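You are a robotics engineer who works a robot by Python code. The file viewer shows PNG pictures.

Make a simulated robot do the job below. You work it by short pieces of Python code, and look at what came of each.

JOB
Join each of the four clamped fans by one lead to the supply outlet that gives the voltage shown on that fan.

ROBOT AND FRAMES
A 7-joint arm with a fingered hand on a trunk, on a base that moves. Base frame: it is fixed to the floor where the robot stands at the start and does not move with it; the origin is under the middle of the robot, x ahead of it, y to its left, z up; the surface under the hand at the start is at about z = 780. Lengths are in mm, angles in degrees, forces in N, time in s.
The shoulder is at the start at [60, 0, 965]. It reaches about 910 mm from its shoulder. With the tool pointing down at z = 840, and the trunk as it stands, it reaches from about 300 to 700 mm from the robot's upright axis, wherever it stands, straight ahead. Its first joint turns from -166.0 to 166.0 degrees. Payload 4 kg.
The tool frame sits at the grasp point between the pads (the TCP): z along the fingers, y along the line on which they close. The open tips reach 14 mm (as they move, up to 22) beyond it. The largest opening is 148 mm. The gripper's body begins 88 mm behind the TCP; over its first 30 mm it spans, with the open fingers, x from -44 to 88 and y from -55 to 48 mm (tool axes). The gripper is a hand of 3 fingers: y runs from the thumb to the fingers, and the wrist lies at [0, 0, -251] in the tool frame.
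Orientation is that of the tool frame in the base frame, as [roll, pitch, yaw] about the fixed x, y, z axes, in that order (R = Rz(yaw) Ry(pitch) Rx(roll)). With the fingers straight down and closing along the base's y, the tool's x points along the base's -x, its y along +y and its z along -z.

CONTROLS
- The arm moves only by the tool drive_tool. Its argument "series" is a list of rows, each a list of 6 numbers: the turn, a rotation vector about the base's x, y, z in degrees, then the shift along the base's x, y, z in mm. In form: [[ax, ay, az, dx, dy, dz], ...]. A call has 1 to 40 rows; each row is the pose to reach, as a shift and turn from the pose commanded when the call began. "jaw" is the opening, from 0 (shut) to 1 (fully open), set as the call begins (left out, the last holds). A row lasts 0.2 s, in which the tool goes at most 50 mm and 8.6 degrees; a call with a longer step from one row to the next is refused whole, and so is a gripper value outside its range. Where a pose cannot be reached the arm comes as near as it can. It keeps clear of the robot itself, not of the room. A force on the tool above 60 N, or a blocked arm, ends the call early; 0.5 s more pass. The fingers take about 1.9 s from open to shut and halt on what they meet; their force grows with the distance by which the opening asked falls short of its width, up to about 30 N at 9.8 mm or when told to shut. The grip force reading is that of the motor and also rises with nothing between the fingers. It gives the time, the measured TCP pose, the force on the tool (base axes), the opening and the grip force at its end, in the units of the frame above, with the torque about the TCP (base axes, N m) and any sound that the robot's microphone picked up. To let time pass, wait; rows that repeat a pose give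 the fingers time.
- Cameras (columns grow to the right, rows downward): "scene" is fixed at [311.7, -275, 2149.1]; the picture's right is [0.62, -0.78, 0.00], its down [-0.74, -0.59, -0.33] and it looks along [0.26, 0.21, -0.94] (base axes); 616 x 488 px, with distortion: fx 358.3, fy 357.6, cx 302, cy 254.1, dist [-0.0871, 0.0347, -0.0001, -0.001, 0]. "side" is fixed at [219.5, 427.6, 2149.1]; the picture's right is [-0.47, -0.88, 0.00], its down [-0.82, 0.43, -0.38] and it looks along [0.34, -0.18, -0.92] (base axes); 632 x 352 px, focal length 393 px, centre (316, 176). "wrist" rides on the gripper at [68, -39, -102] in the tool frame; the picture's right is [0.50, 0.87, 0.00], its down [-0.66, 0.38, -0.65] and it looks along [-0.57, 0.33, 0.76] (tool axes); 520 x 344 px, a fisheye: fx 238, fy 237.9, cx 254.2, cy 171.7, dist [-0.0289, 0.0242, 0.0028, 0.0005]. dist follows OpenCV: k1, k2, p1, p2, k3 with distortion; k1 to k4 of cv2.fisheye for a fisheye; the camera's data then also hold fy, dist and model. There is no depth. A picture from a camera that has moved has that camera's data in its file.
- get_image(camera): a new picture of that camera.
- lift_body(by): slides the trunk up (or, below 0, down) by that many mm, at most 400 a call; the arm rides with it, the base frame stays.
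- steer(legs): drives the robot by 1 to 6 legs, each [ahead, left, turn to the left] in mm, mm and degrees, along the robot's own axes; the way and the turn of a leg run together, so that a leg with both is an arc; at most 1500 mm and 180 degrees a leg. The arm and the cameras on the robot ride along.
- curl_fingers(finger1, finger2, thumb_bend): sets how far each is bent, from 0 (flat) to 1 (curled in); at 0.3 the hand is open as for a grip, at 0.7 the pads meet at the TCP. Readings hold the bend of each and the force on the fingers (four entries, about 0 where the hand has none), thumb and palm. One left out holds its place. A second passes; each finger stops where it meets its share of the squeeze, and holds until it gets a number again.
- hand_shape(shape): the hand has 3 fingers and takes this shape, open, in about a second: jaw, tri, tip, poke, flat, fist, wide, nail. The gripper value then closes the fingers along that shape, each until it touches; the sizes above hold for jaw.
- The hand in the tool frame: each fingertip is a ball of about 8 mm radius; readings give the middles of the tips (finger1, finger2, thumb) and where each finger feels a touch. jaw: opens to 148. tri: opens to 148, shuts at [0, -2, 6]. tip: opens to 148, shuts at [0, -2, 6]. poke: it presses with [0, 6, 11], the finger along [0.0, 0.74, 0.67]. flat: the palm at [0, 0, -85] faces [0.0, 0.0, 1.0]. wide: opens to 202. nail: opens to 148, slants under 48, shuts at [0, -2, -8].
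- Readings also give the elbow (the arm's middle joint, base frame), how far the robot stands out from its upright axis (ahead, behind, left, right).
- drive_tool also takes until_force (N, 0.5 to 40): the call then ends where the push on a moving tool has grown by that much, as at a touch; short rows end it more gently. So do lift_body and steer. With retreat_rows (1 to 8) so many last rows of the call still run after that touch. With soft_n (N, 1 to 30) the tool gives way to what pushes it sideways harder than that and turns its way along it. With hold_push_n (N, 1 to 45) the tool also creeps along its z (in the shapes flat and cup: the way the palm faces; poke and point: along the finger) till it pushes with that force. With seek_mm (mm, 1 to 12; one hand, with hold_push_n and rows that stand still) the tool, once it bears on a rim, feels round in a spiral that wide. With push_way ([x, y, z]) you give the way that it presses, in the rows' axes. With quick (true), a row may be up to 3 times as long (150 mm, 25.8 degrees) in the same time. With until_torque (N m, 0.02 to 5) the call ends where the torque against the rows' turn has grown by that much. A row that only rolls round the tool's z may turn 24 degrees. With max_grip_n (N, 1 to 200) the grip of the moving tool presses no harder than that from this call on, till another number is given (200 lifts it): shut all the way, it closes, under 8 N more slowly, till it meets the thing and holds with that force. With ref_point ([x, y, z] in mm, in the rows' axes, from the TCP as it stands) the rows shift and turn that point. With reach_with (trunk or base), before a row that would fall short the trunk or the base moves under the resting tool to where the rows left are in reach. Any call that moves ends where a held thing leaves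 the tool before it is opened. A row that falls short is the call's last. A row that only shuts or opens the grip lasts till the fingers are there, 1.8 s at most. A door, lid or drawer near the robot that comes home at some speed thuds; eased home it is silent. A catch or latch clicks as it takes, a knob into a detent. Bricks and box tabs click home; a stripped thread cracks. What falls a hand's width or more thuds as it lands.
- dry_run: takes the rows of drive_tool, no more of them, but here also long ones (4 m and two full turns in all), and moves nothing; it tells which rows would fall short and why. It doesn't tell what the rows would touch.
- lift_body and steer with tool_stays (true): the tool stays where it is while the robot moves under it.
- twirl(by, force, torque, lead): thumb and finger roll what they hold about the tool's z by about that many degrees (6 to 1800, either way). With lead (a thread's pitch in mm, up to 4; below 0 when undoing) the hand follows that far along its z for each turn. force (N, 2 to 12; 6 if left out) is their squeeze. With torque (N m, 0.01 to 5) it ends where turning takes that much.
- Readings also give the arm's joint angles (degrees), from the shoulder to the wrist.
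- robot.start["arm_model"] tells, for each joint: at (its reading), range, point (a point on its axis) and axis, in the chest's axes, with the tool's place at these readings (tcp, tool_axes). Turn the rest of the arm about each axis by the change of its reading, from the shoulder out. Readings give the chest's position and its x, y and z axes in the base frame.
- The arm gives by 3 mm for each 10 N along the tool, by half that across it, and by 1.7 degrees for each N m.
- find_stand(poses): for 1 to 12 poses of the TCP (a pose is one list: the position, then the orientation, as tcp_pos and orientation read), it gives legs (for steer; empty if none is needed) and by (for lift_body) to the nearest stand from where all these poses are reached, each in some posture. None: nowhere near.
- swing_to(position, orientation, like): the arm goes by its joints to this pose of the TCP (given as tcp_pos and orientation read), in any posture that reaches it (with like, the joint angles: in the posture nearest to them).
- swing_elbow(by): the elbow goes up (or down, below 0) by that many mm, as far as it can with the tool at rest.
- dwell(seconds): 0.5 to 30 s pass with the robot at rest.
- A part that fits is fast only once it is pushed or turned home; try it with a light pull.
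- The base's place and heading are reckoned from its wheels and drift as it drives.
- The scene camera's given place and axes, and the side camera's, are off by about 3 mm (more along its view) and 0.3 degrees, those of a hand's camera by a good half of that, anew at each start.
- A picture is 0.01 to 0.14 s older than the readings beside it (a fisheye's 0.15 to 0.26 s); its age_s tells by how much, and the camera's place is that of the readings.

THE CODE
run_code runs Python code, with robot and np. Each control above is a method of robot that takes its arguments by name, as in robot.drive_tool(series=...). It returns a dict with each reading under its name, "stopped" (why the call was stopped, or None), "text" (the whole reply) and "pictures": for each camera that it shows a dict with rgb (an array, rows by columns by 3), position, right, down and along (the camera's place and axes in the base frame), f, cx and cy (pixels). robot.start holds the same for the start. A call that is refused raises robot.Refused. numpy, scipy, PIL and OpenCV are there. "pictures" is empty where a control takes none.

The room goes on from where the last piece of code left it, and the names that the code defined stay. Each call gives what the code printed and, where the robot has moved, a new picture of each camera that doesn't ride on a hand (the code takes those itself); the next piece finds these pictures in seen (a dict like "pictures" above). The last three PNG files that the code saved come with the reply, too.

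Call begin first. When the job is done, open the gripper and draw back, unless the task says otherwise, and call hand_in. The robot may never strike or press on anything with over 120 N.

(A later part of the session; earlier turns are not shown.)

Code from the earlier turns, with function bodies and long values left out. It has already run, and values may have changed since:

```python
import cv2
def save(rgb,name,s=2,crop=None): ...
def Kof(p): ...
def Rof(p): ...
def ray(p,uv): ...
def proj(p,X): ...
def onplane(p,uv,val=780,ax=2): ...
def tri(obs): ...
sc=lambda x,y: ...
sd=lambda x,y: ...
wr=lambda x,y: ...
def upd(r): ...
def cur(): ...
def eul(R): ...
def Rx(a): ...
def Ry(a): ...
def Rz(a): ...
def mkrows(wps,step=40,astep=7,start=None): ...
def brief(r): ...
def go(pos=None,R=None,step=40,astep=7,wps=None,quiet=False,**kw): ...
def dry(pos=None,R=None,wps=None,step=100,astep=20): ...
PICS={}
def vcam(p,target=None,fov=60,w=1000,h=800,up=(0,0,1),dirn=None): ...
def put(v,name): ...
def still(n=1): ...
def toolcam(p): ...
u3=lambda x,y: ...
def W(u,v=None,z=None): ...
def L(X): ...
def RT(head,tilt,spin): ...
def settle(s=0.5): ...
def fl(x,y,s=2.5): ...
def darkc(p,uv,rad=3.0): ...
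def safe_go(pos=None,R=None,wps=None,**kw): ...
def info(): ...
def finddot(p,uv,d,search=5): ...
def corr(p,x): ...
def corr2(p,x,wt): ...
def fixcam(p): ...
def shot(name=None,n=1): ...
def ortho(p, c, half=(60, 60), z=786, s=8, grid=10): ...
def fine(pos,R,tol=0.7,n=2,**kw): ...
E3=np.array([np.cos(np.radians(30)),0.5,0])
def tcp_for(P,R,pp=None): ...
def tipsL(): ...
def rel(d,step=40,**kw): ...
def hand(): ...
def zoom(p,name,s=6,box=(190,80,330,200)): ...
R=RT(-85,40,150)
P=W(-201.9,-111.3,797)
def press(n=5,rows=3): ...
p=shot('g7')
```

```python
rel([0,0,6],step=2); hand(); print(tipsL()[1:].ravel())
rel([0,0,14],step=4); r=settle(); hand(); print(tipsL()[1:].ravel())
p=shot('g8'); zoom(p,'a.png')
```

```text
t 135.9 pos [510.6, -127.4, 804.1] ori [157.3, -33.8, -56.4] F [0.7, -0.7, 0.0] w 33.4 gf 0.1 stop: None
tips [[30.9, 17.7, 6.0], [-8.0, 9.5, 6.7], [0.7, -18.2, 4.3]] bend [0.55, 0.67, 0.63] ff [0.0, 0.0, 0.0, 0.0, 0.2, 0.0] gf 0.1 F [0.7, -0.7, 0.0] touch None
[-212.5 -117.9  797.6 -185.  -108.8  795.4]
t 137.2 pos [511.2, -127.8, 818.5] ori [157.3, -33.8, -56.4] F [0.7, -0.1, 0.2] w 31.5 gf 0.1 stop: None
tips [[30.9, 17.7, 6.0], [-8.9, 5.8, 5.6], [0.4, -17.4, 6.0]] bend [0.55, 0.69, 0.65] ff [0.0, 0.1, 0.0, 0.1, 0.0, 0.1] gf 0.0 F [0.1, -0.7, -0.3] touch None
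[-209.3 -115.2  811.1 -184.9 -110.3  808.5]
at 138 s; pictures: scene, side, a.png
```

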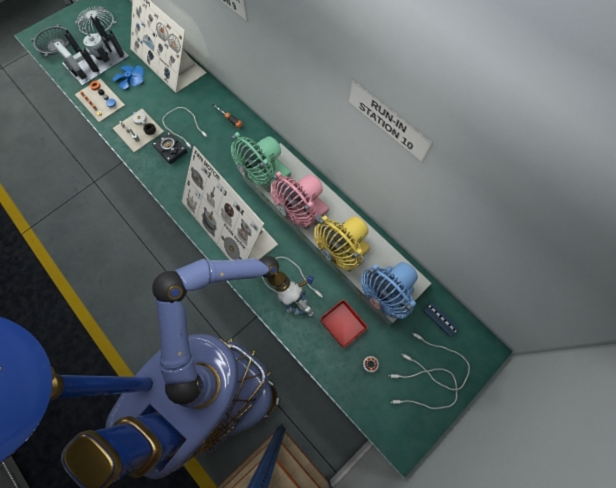

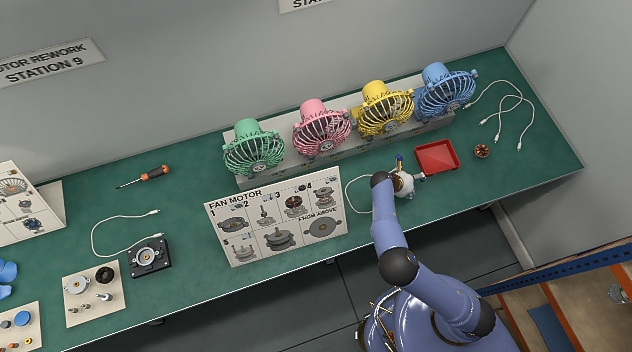

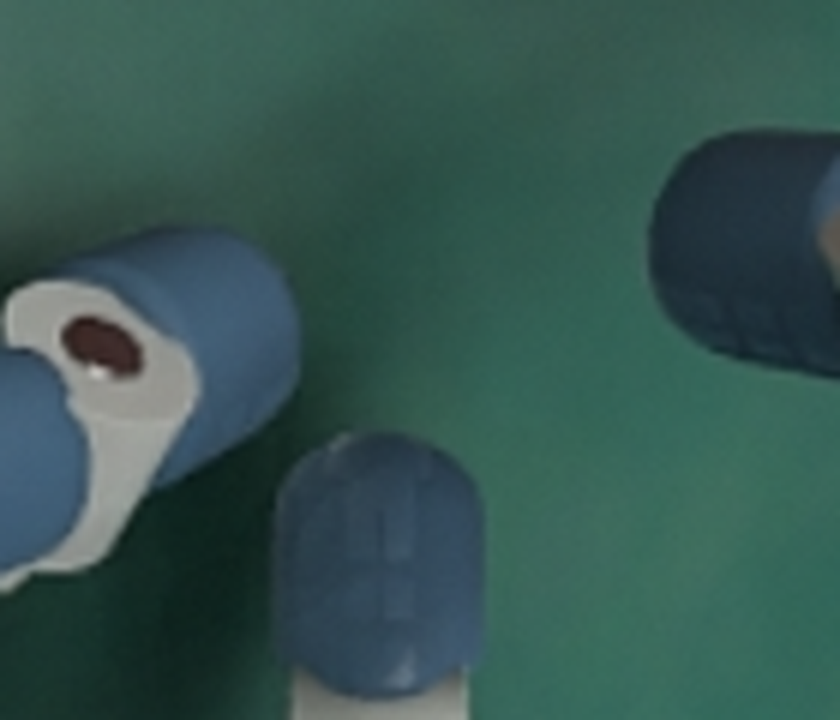

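```python
r=upd(robot.curl_fingers(finger2=0.55,thumb_bend=0.55)); rel([0,0,20],step=10); r=settle()
p=shot('g9'); save(p['rgb'],'a.png',2.5); put(ortho(p,(-200,-100),(50,60),s=8),'b.png')
```

```text
t 139.5 pos [510.6, -127.7, 839.0] ori [157.4, -33.8, -56.5] F [-0.3, 0.5, -0.3] w 47.4 gf 0.0 stop: None
at 140 s; pictures: scene, side, a.png, b.png
```

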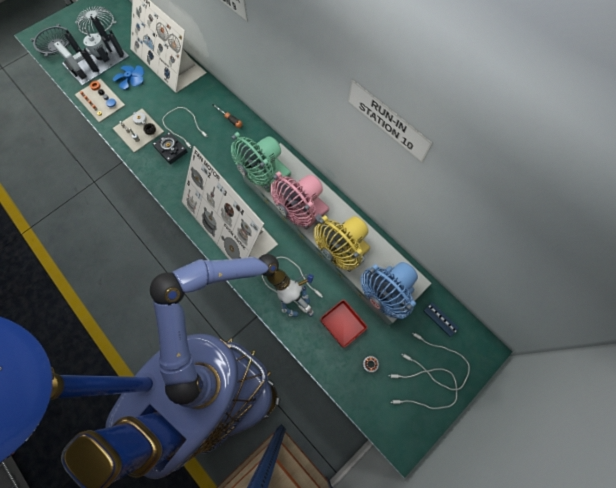

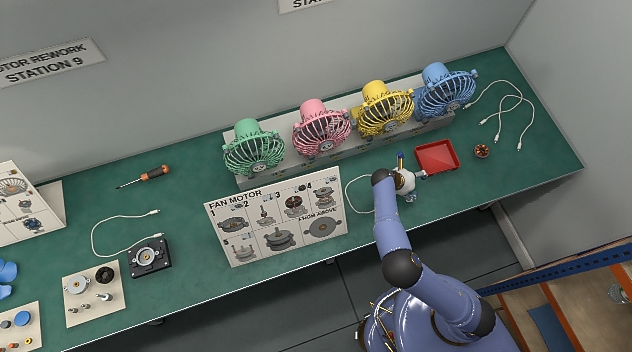

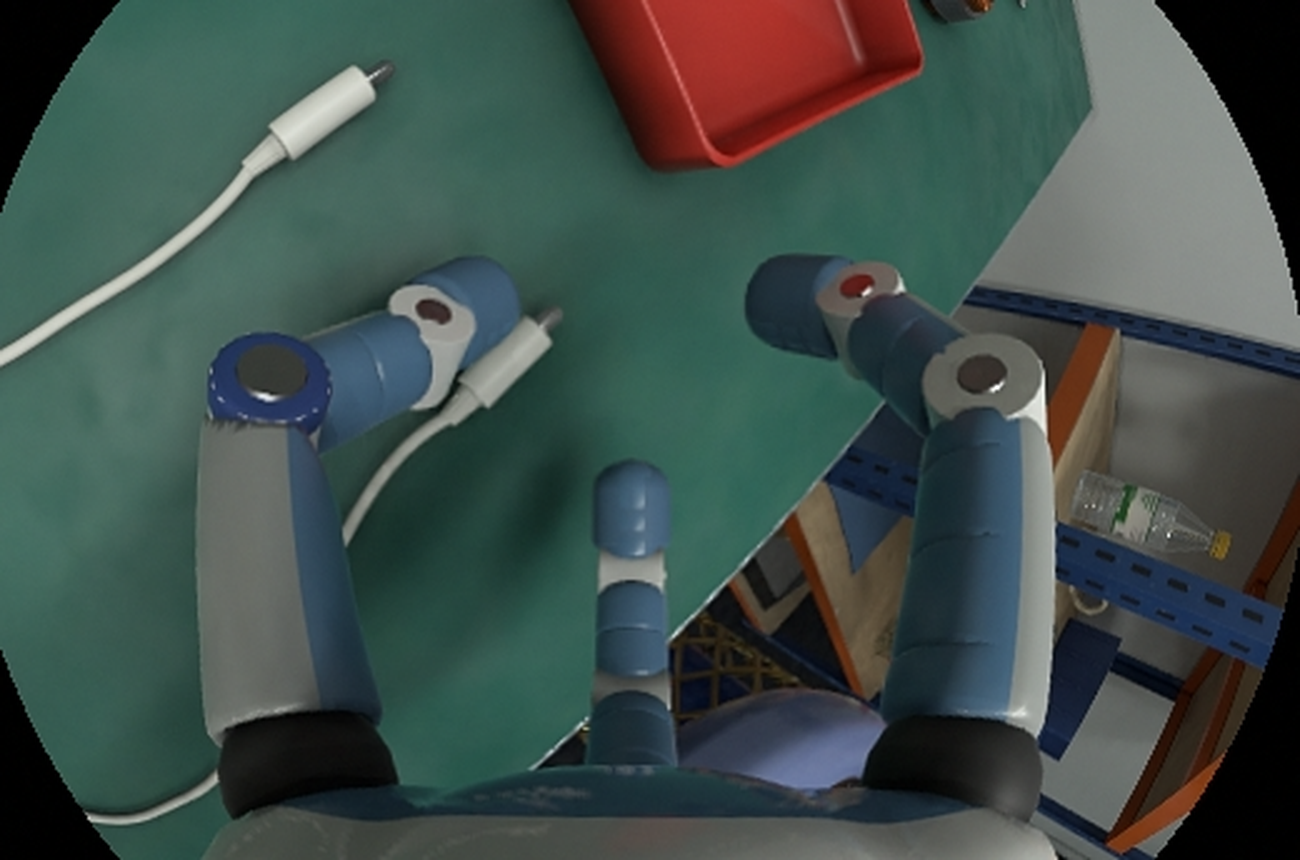

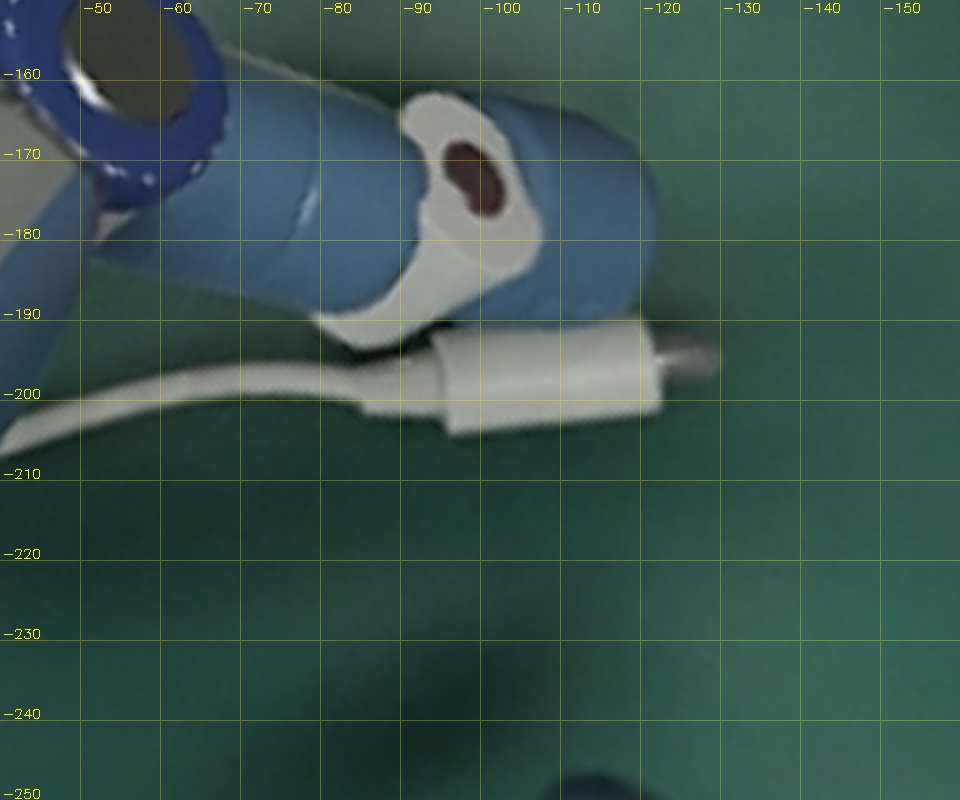

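```python
rel([0,0,50],step=25)
safe_go(wps=[(W(-198,-100,880),RT(-85,35,70)),(W(-198,-100,880),RT(-85,35,-10)),(W(-198,-100,870),RT(-85,35,-90))],astep=8); info()
E3=np.array([0,-1.,0]); PP=-7.5*E3+np.array([0,0,6.])
r=upd(robot.curl_fingers(finger1=0.62,finger2=0.62,thumb_bend=0.5))
R=RT(-84.2,40,-90); P=W(-196.9,-105.8,815)
safe_go(tcp_for(P,R),R); fine(tcp_for(P,R),R); settle(); info(); print(tipsL())
p=shot('g10'); save(p['rgb'],'a.png',2.5); put(ortho(p,(-200,-100),(40,50),s=10),'b.png')
```

```text
t 141.0 pos [511.5, -126.8, 888.4] ori [157.3, -33.8, -56.4] F [0.2, 0.5, 0.1] w 47.4 gf 0.0 stop: None
DRY: would fall short: row 23, 24, 25, 26, 27, 28, 29, 30 (row 23: joint 2, 6, 7 at its end (1 is at the shoulder); short by 1.0 mm and 98.0 degrees; another posture of the arm reaches the last pose; with reach_with the robot looks for a place from which the rows are in reach)
fingertips at the last pose, as now bent (base frame): [[484.0, -102.0, 854.0], [546.0, -106.0, 855.0], [512.0, -148.0, 886.0]]
Traceback (most recent call last):
  File "code25", line 3, in <module>
    safe_go(wps=[(W(-198,-100,880),RT(-85,35,70)),(W(-198,-100,880),RT(-85,35,-10)),(W(-198,-100,870),RT(-85,35,-90))],astep=8); info()
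    ~~~~~~~^^^^^^^^^^^^^^^^^^^^^^^^^^^^^^^^^^^^^^^^^^^^^^^^^^^^^^^^^^^^^^^^^^^^^^^^^^^^^^^^^^^^^^^^^^^^^^^^^^^^^^^^^^^^^^^^^^^^
  File "code12", line 7, in safe_go
    print('DRY:',d['text']); raise RuntimeError('not reachable')
                             ^^^^^^^^^^^^^^^^^^^^^^^^^^^^^^^^^^^
RuntimeError: not reachable
at 141 s; pictures: scene, side
```

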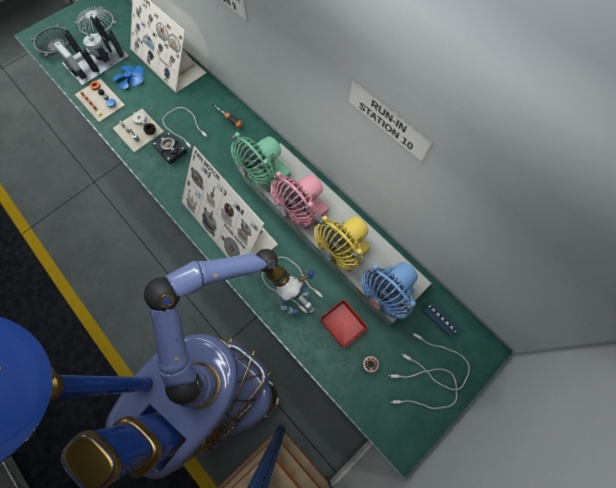

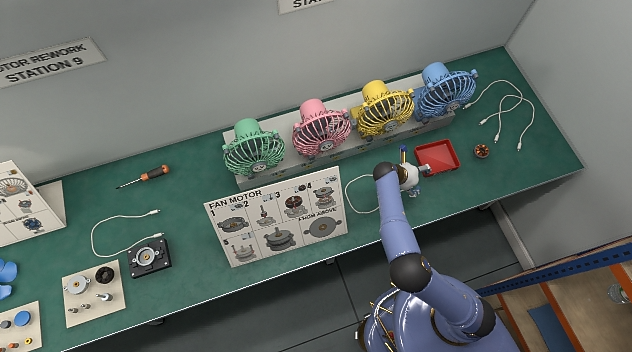

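```python
safe_go(W(-198,-100,880),RT(-85,35,30),astep=8); info()
safe_go(W(-198,-100,870),RT(-85,35,-90),astep=8); info()
E3=np.array([0,-1.,0]); PP=-7.5*E3+np.array([0,0,6.])
r=upd(robot.curl_fingers(finger1=0.62,finger2=0.62,thumb_bend=0.5))
R=RT(-84.2,40,-90); P=W(-196.9,-105.8,815)
safe_go(tcp_for(P,R),R); fine(tcp_for(P,R),R); settle(); info(); print(tipsL())
p=shot('g10'); save(p['rgb'],'a.png',2.5); put(ortho(p,(-200,-100),(40,50),s=10),'b.png')
```

```text
t 144.5 pos [514.8, -116.1, 879.7] ori [160.3, 29.9, 50.6] F [-1.3, -0.5, -0.2] w 47.4 gf 0.0 stop: None
L tcp [-198.2 -102.3  879.7] elbow [-494.1   42.6 1238.3] wrist [-211.6   42.1 1084.6] q [-27.9, 30.2, -32.3, 99.8, -23.1, 58.1, 46.2] base [2.1, -0.3, 0.1]
t 148.1 pos [514.6, -114.2, 868.6] ori [-144.8, -0.4, 176.0] F [-0.4, 0.1, -0.1] w 47.4 gf 0.2 stop: None
L tcp [-198.7 -100.4  868.6] elbow [-485.3   -2.8 1244.3] wrist [-209.9   43.8 1073.7] q [-10.1, 27.9, -8.2, 100.3, -35.8, 62.1, -63.5] base [2.1, -0.3, 0.1]
t 149.9 pos [515.4, -121.7, 823.4] ori [-140.2, -0.2, 176.6] F [-0.4, -1.3, -0.4] w 44.1 gf 0.1 stop: None
L tcp [-195.7 -107.7  825.9] elbow [-460.7   15.5 1222.8] wrist [-211.3   52.2 1018.7] q [-12.5, 33.8, -10.1, 102.5, -41.2, 57.7, -56.0] base [2.1, -0.3, 0.1]
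[[-217.4 -105.   814.2]
 [-176.4 -101.   813.3]
 [-191.5 -146.1  850.1]]
at 151 s; pictures: scene, side, a.png, b.png
```

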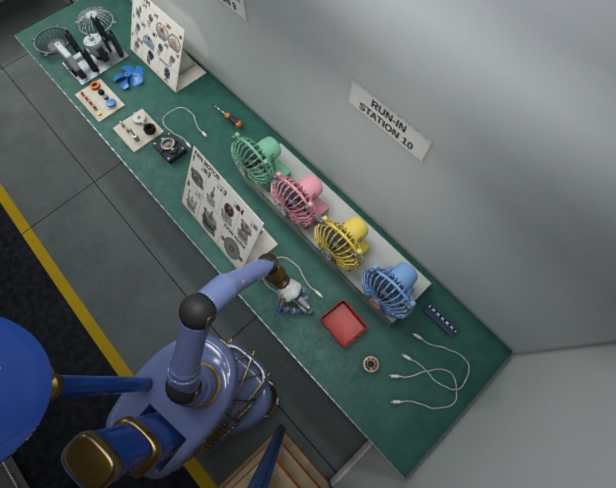

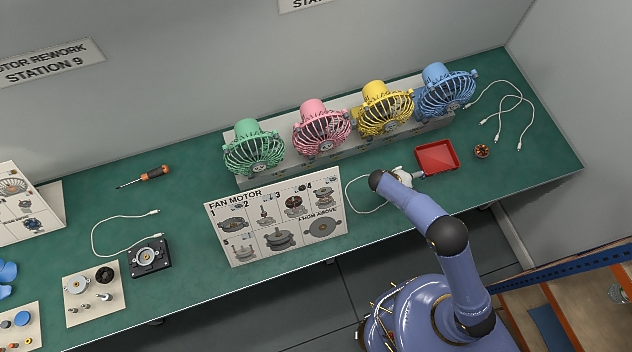

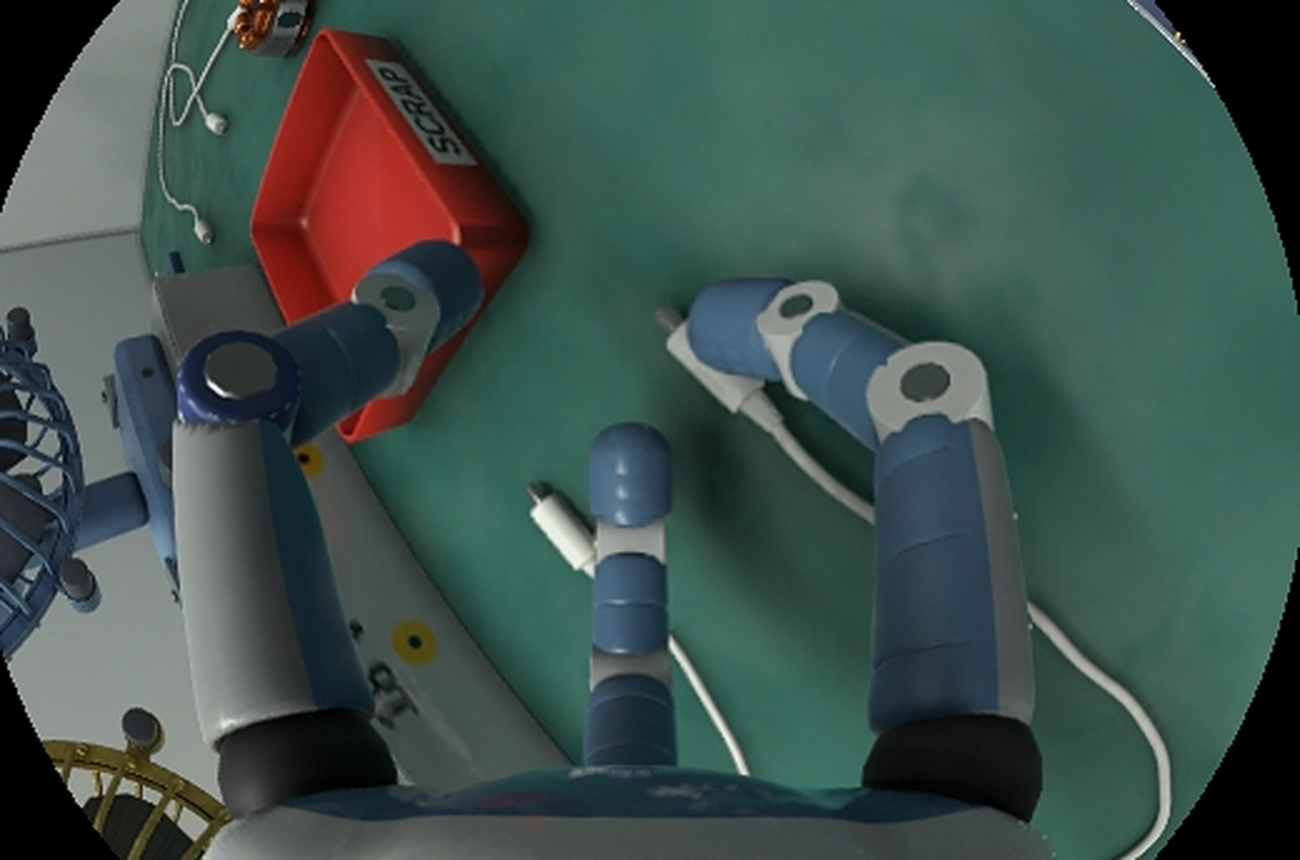

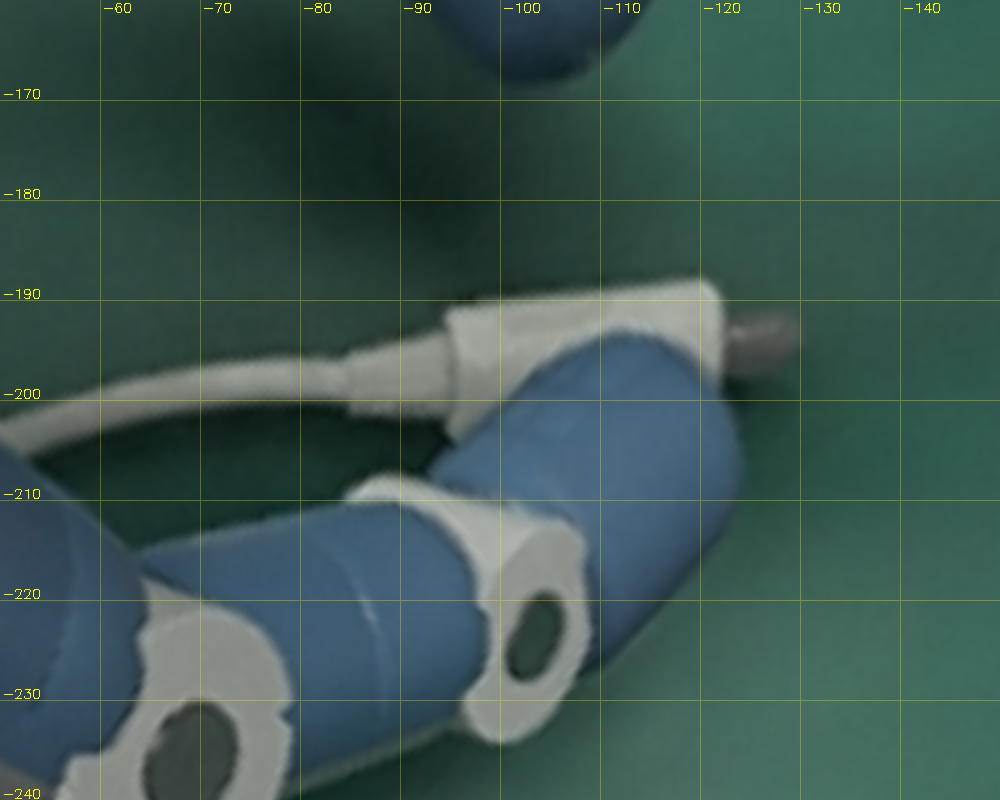

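```python
R=RT(-84.2,40,-90); P=W(-196.6,-104.8,797)
go(tcp_for(P,R),R,step=8); fine(tcp_for(P,R),R); print(tipsL()[:2].ravel())
r=rel([0,0,-12],step=1,until_force=2); hand(); print(tipsL()[:2].ravel())
for b,dz in [(0.65,-1.5),(0.675,-1.5),(0.70,-1.0)]:
    r=upd(robot.curl_fingers(finger1=b,finger2=b)); print(b); hand()
    r=rel([0,0,dz],quiet=True); hand(); print(tipsL()[:2].ravel(),r['stopped'])
p=shot('g11'); zoom(p,'a.png')
```

```text
t 152.4 pos [515.5, -120.9, 805.9] ori [-140.2, -0.1, 176.7] F [0.2, -0.6, -0.6] w 44.1 gf 0.0 stop: None
[-218.5 -104.1  794.2 -177.6 -100.2  793.3]
t 154.7 pos [515.6, -119.6, 800.9] ori [-140.3, -0.1, 176.6] F [-0.5, -0.3, 2.9] w 44.3 gf 0.9 stop: stopped in row 9: the force on the tool changed by as much as was asked; the commanded pose now lies on the row's line, as far along as the tool got
tips [[18.7, 12.9, 6.0], [-19.3, 11.9, 6.0], [-0.3, -45.2, 6.1]] bend [0.62, 0.62, 0.51] ff [1.1, 1.7, 0.0, 0.0, 0.0, 0.0] gf 0.9 F [-0.5, -0.3, 2.9] touch [[14.9, 15.6, 14.9], [-15.8, 15.1, 15.3], None]
[-216.1 -101.4  788.1 -178.2  -98.4  788.6]
0.65
tips [[16.1, 9.6, 5.7], [-14.9, 8.9, 6.4], [-0.3, -45.2, 6.1]] bend [0.64, 0.65, 0.5] ff [0.1, 0.0, 0.0, 0.0, 0.1, 0.0] gf 0.1 F [0.9, -0.4, -0.4] touch None
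tips [[13.5, 9.1, 6.1], [-15.8, 8.0, 6.5], [-0.3, -45.2, 6.1]] bend [0.65, 0.65, 0.51] ff [0.1, 0.1, 0.0, 0.1, 0.0, 0.0] gf 0.2 F [0.1, -0.2, 0.3] touch None
[-210.3 -103.9  789.2 -181.1 -102.2  789.6] None
0.675
tips [[11.9, 6.9, 6.3], [-10.8, 6.0, 5.9], [-0.3, -45.2, 6.1]] bend [0.66, 0.68, 0.5] ff [2.2, 1.9, 0.0, 0.1, 0.0, 0.0] gf 1.9 F [0.3, 1.1, -0.4] touch [[6.2, 8.0, 7.5], [-5.3, 6.7, 8.5], None]
tips [[11.3, 7.0, 4.1], [-12.1, 7.5, 5.6], [-0.3, -45.2, 6.1]] bend [0.68, 0.67, 0.51] ff [2.3, 3.0, 0.0, 0.1, 0.1, 0.0] gf 2.6 F [0.1, -0.2, 1.8] touch [[4.8, 8.8, 6.0], [-6.3, 10.1, 7.6], None]
[-206.7 -103.9  791.  -183.4 -102.1  789.5] None
0.7
tips [[12.5, 7.3, 6.8], [-10.9, 6.8, 7.2], [-0.3, -45.2, 6.1]] bend [0.66, 0.67, 0.5] ff [4.7, 4.5, 0.0, 0.1, 0.0, 0.1] gf 4.6 F [-0.2, -2.2, 6.7] touch [[7.6, 9.7, 11.5], [-5.7, 9.4, 11.3], None]
tips [[10.7, 0.0, 9.2], [-11.1, -2.5, 8.1], [-0.3, -45.2, 6.1]] bend [0.68, 0.68, 0.5] ff [3.6, 3.5, 0.0, 0.0, 0.0, 0.0] gf 3.7 F [0.4, -0.2, 0.3] touch [[4.3, 1.7, 10.1], [-4.5, 0.3, 10.2], None]
[-206.9 -110.9  788.4 -185.  -109.9  790.7] None
at 161 s; pictures: scene, side, a.png
```

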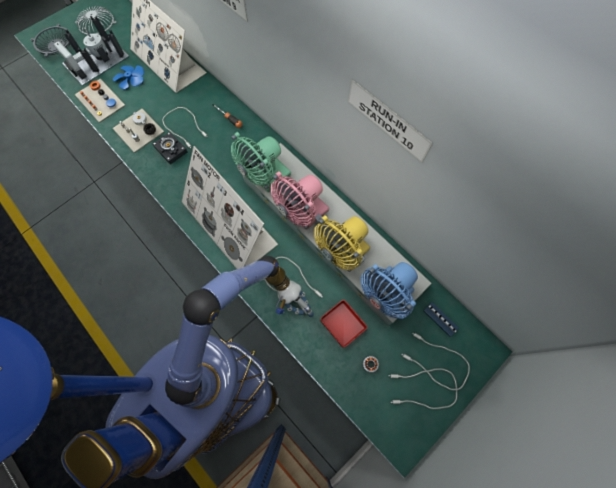

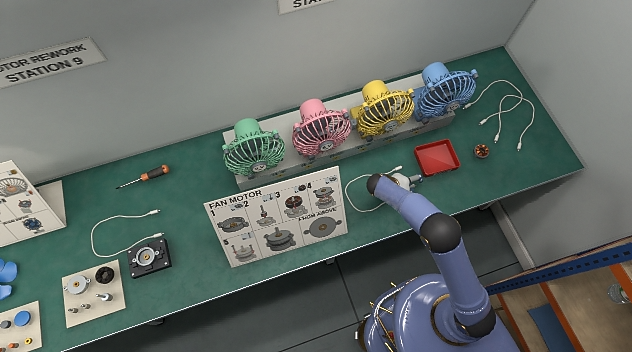

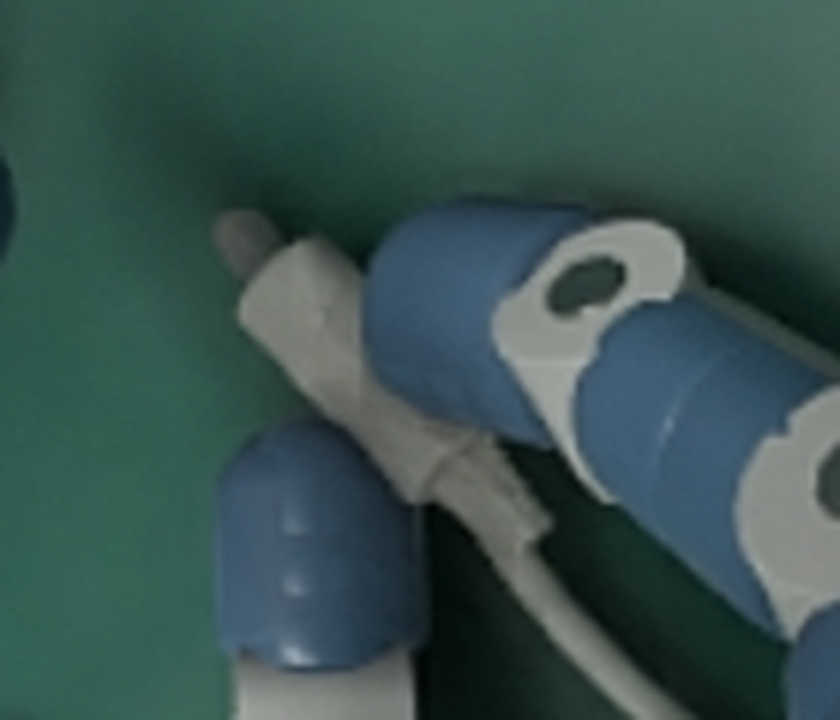

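```python
rel([0,0,6],step=2); hand(); print(tipsL()[:2].ravel())
rel([0,0,24],step=4); r=settle(); hand(); print(tipsL()[:2].ravel())
p=shot('g12'); zoom(p,'a.png')
r=settle(5); hand(); p=shot('g13'); zoom(p,'b.png')
```

```text
t 161.7 pos [514.5, -118.5, 802.8] ori [-140.2, -0.1, 176.6] F [0.5, -0.6, 1.8] w 40.5 gf 8.3 stop: None
tips [[11.2, 9.9, 6.7], [-9.5, 10.9, 6.5], [-0.3, -45.2, 6.1]] bend [0.66, 0.67, 0.5] ff [7.0, 9.3, 0.1, 0.1, 0.0, 0.0] gf 8.3 F [0.5, -0.6, 1.8] touch [[7.1, 11.9, 9.3], [-4.6, 11.8, 8.3], None]
[-209.7 -102.5  791.3 -189.1  -99.6  790.8]
t 163.3 pos [516.0, -119.3, 827.5] ori [-140.2, -0.1, 176.6] F [-0.7, -0.5, -0.4] w 40.2 gf 8.5 stop: None
tips [[10.9, 8.7, 5.3], [-7.4, 12.8, 6.4], [-0.3, -45.2, 6.1]] bend [0.66, 0.67, 0.5] ff [8.8, 8.2, 0.1, 0.1, 0.1, 0.1] gf 8.2 F [0.8, 0.2, 0.1] touch [[7.3, 13.6, 13.1], [-3.5, 14.7, 8.5], None]
[-207.7 -103.1  817.7 -189.8  -98.9  814.2]
tips [[10.9, 8.7, 5.3], [-7.4, 12.8, 6.4], [-0.3, -45.2, 6.1]] bend [0.66, 0.67, 0.5] ff [8.8, 8.3, 0.0, 0.1, 0.1, 0.0] gf 8.5 F [-0.5, 0.1, 0.2] touch [[7.1, 12.8, 12.0], [-3.4, 13.3, 9.1], None]
at 169 s; pictures: scene, side, a.png, b.png
```

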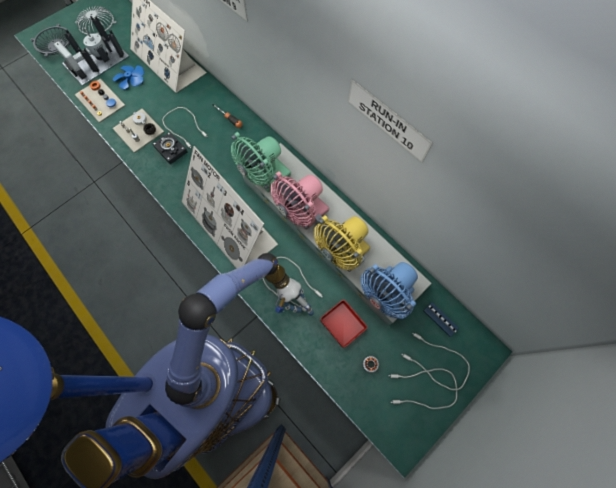

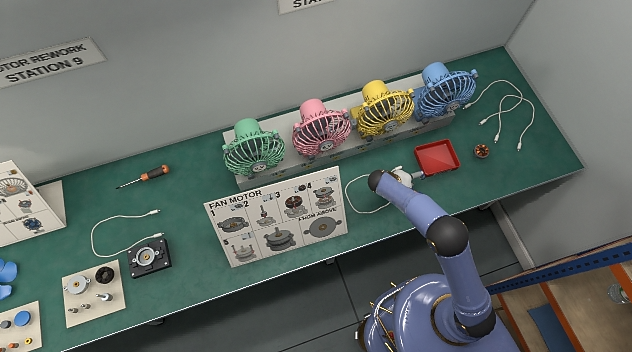

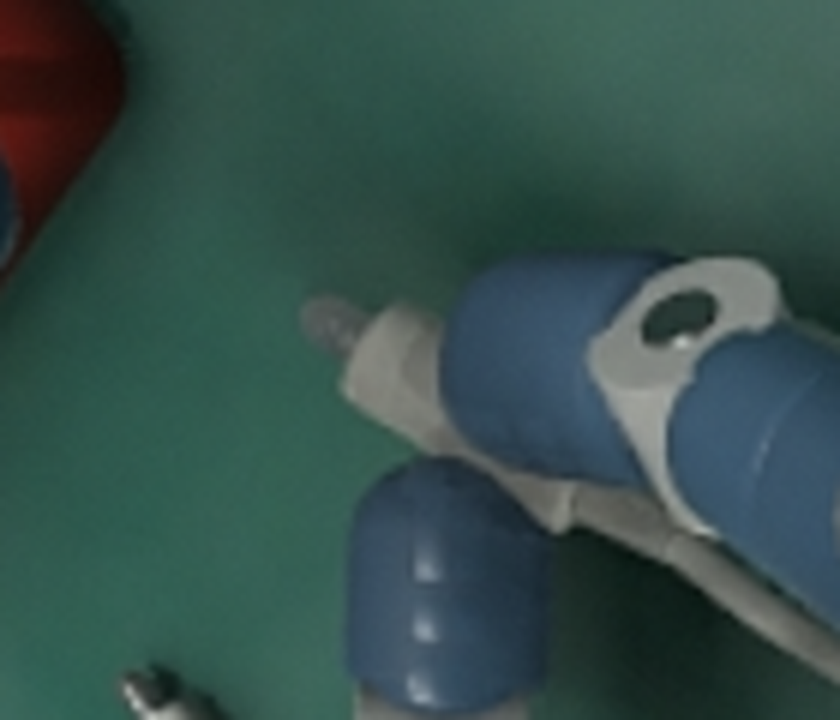

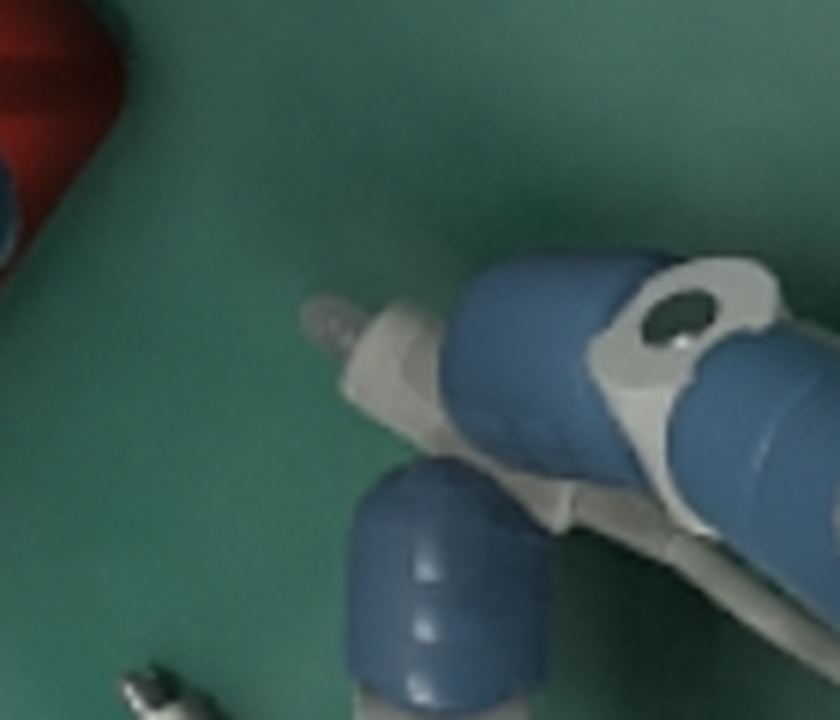

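```python
FANV={'B':-283.5,'Y':-57.5,'P':170.5,'G':395.5}
PROF=[(0,-45),(24,-45),(26,-38),(60,-30),(85,-18),(100,-2),(104,18)]
def overlay(p,pts_list,s=3,col=(0,255,255),flip=False,crop=None):
    im=cv2.resize(p['rgb'],None,fx=s,fy=s,interpolation=cv2.INTER_CUBIC)
    for pts in pts_list:
        uv=(np.atleast_2d(proj(p,pts))+.5)*s-.5
        if len(uv)==1: cv2.circle(im,tuple(np.int32(uv[0]*16)),3*16,col,1,cv2.LINE_AA,4)
        else: cv2.polylines(im,[np.int32(uv*16)],False,col,1,cv2.LINE_AA,4)
    if crop: im=im[crop[1]*s:crop[3]*s,crop[0]*s:crop[2]*s]
    return im[::-1,::-1].copy() if flip else im
def cage(v0):
    out=[]; a=np.radians(np.arange(0,361,10))
    for rho,u in PROF[1:]: out.append(W(np.c_[np.full_like(a,u),v0+rho*np.cos(a),1021+rho*np.sin(a)]))
    return out
ls=sum([cage(v) for v in FANV.values()],[])
put(overlay(PICS['a2'],ls,flip=True),'a.png'); put(overlay(PICS['s1'],ls,flip=True),'b.png'); put(overlay(PICS['c8'],ls),'c.png')
```

```text
at 169 s; pictures: a.png, b.png, c.png
```

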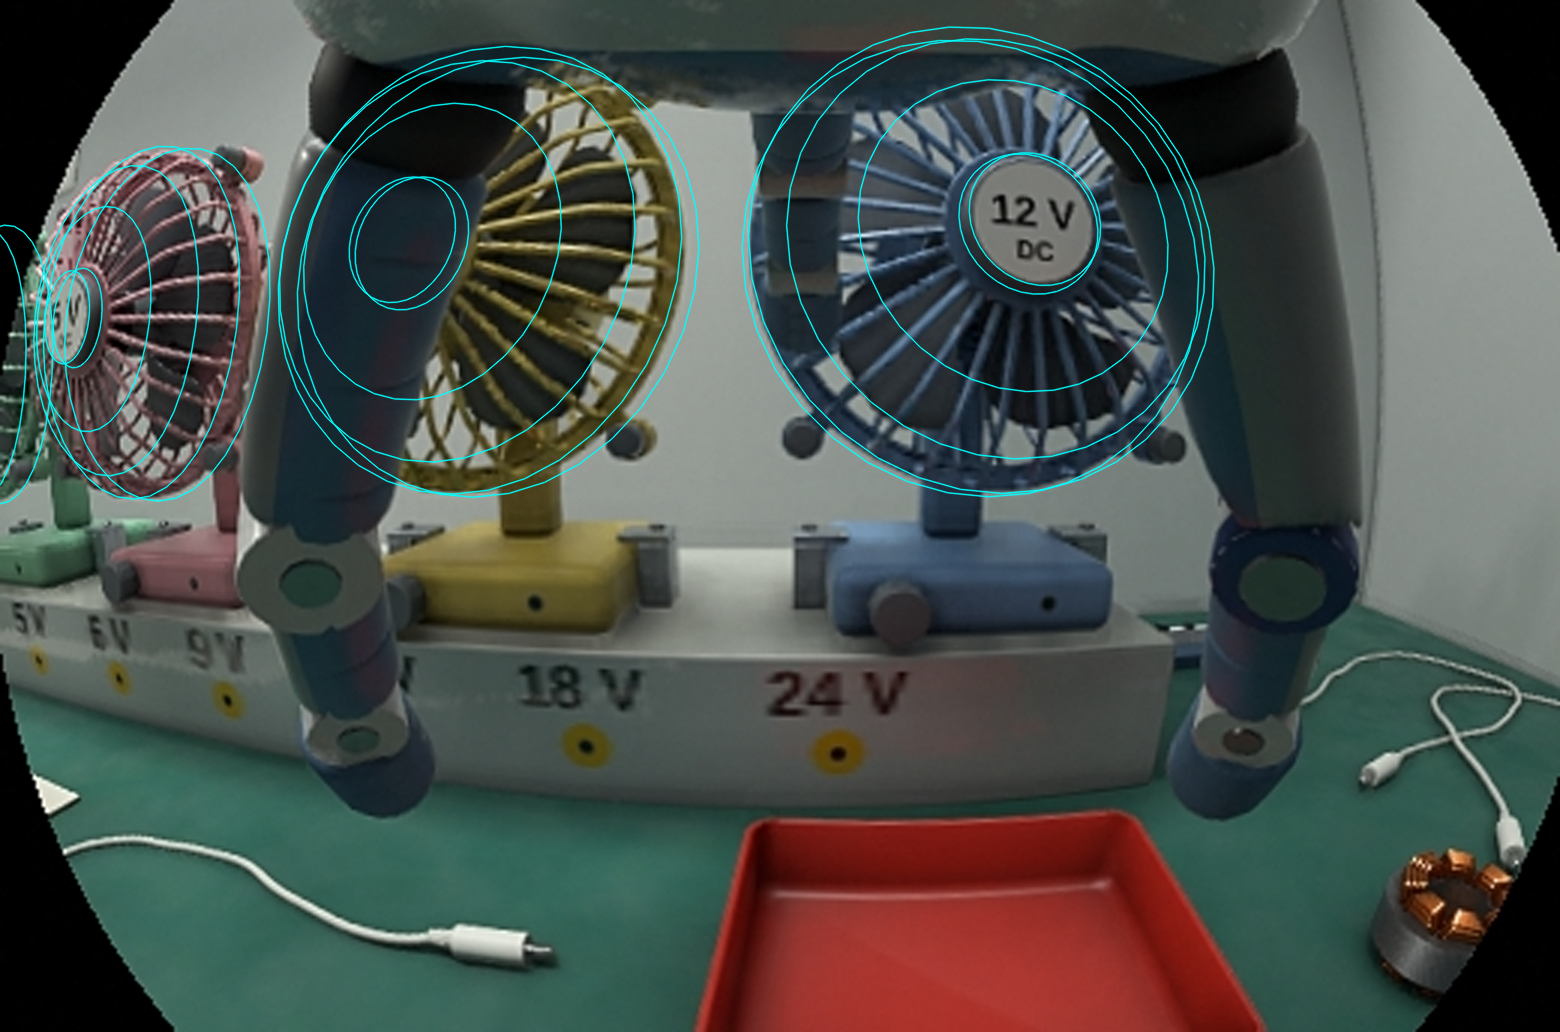

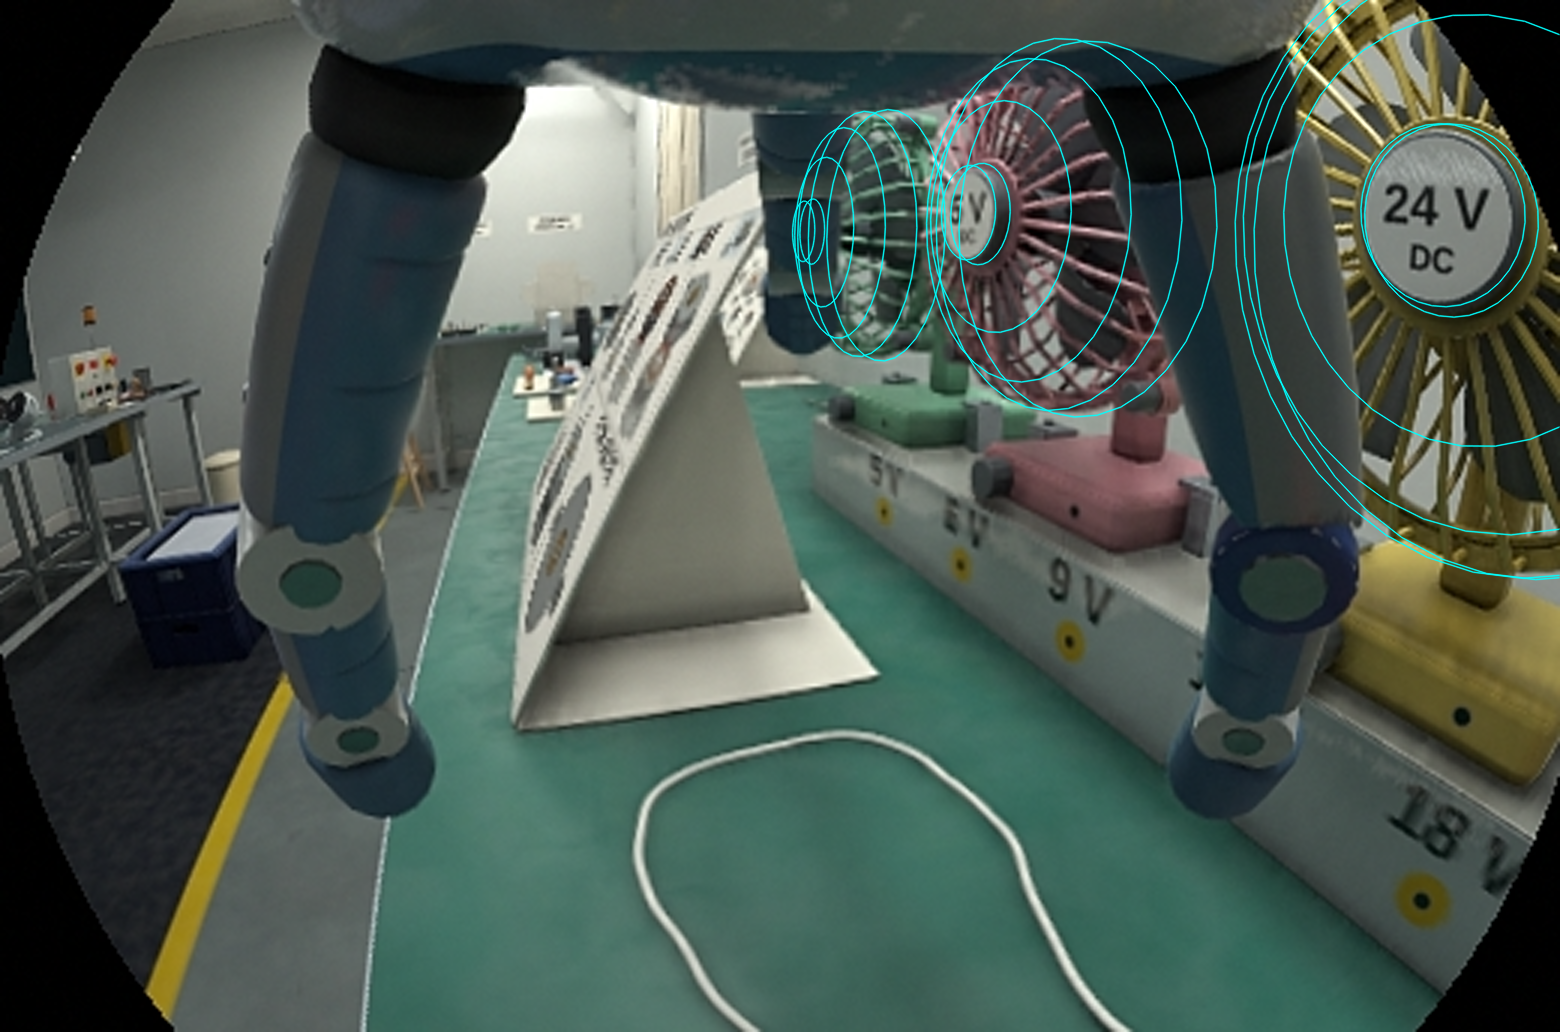

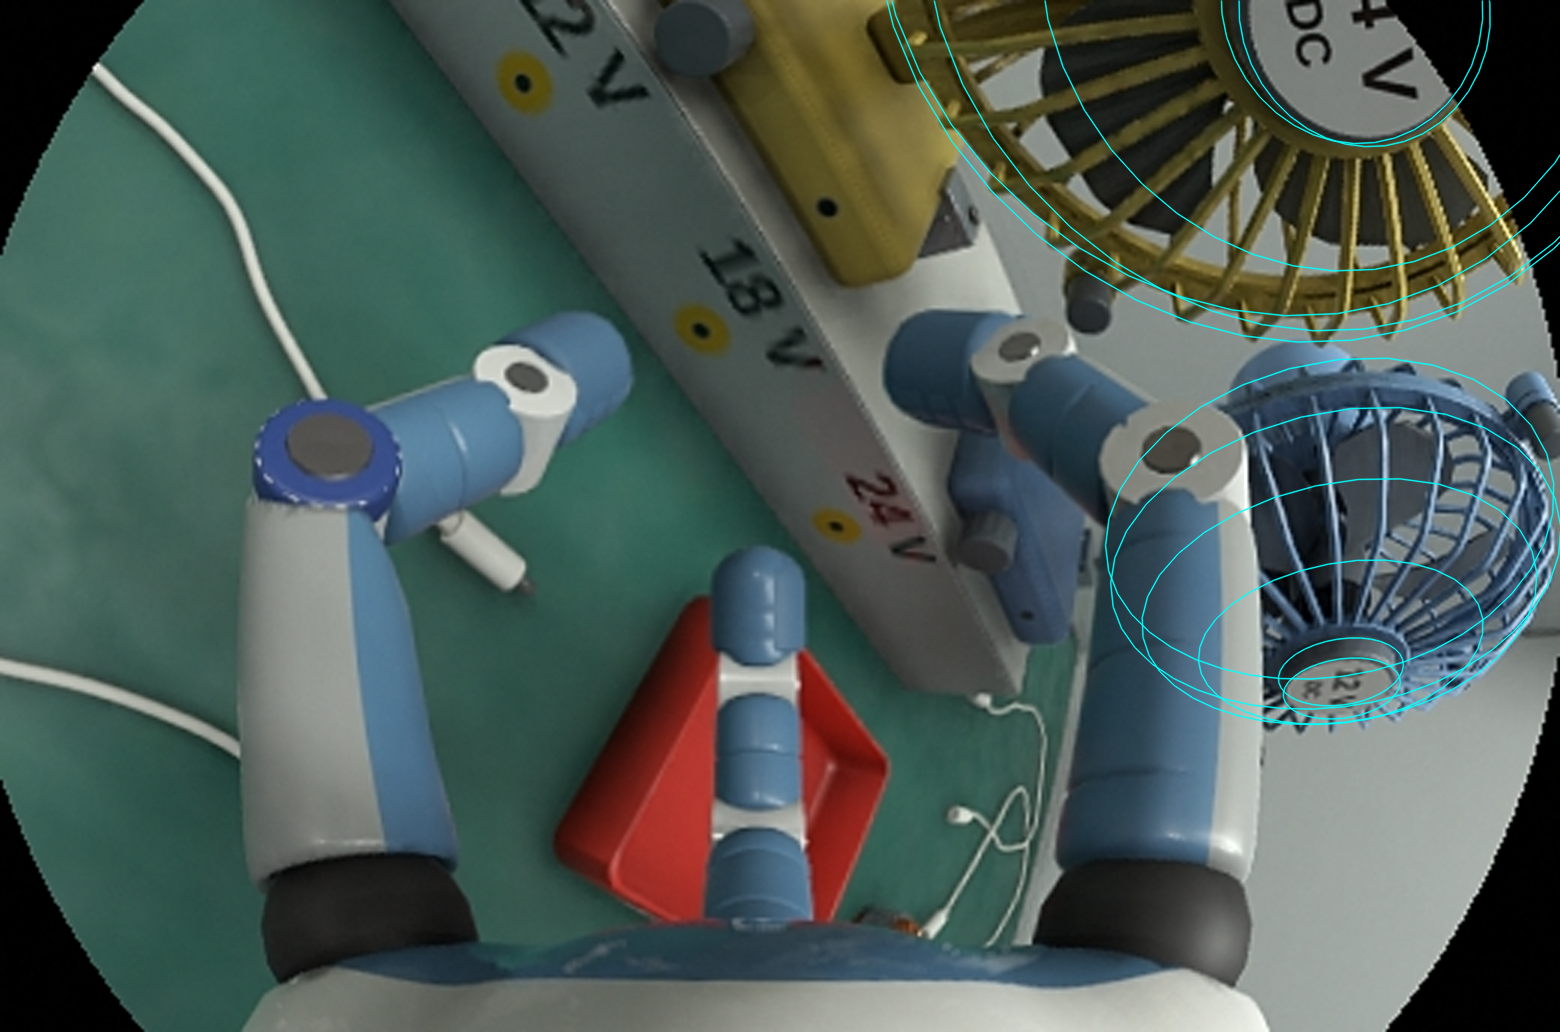

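```python
PROF=[(0,-45),(24,-45),(30,-38),(80,-25),(97,-6),(101,15)]
safe_go(wps=[(W(-190,-90,850),RT(-70,40,-90)),(W(-170,-20,850),RT(0,40,-90))],step=25,astep=5); settle(); hand(); info()
p=shot('g14'); save(p['rgb'],'a.png',2.5); zoom(p,'b.png')
```

```text
t 172.2 pos [547.9, -56.7, 848.4] ori [-139.9, 0.3, -117.8] F [-0.3, 0.0, -1.0] w 31.7 gf 0.1 stop: stopped in row 16: the held thing left the tool; the commanded pose is now the measured one
tips [[-3.1, 1.7, -1.9], [-8.9, 9.9, 8.1], [-0.3, -45.2, 6.1]] bend [0.76, 0.66, 0.5] ff [0.0, 0.0, 0.1, 0.0, 0.1, 0.0] gf 0.0 F [-1.2, -0.4, 0.2] touch None
L tcp [-174.9  -38.3  848.3] elbow [-550.4  -17.2 1278.7] wrist [-328.1   13.1 1040.3] q [-13.9, 15.5, -12.0, 128.4, -86.9, 16.1, -67.3] base [2.1, -0.3, 0.1]
at 173 s; pictures: scene, side, a.png, b.png
```

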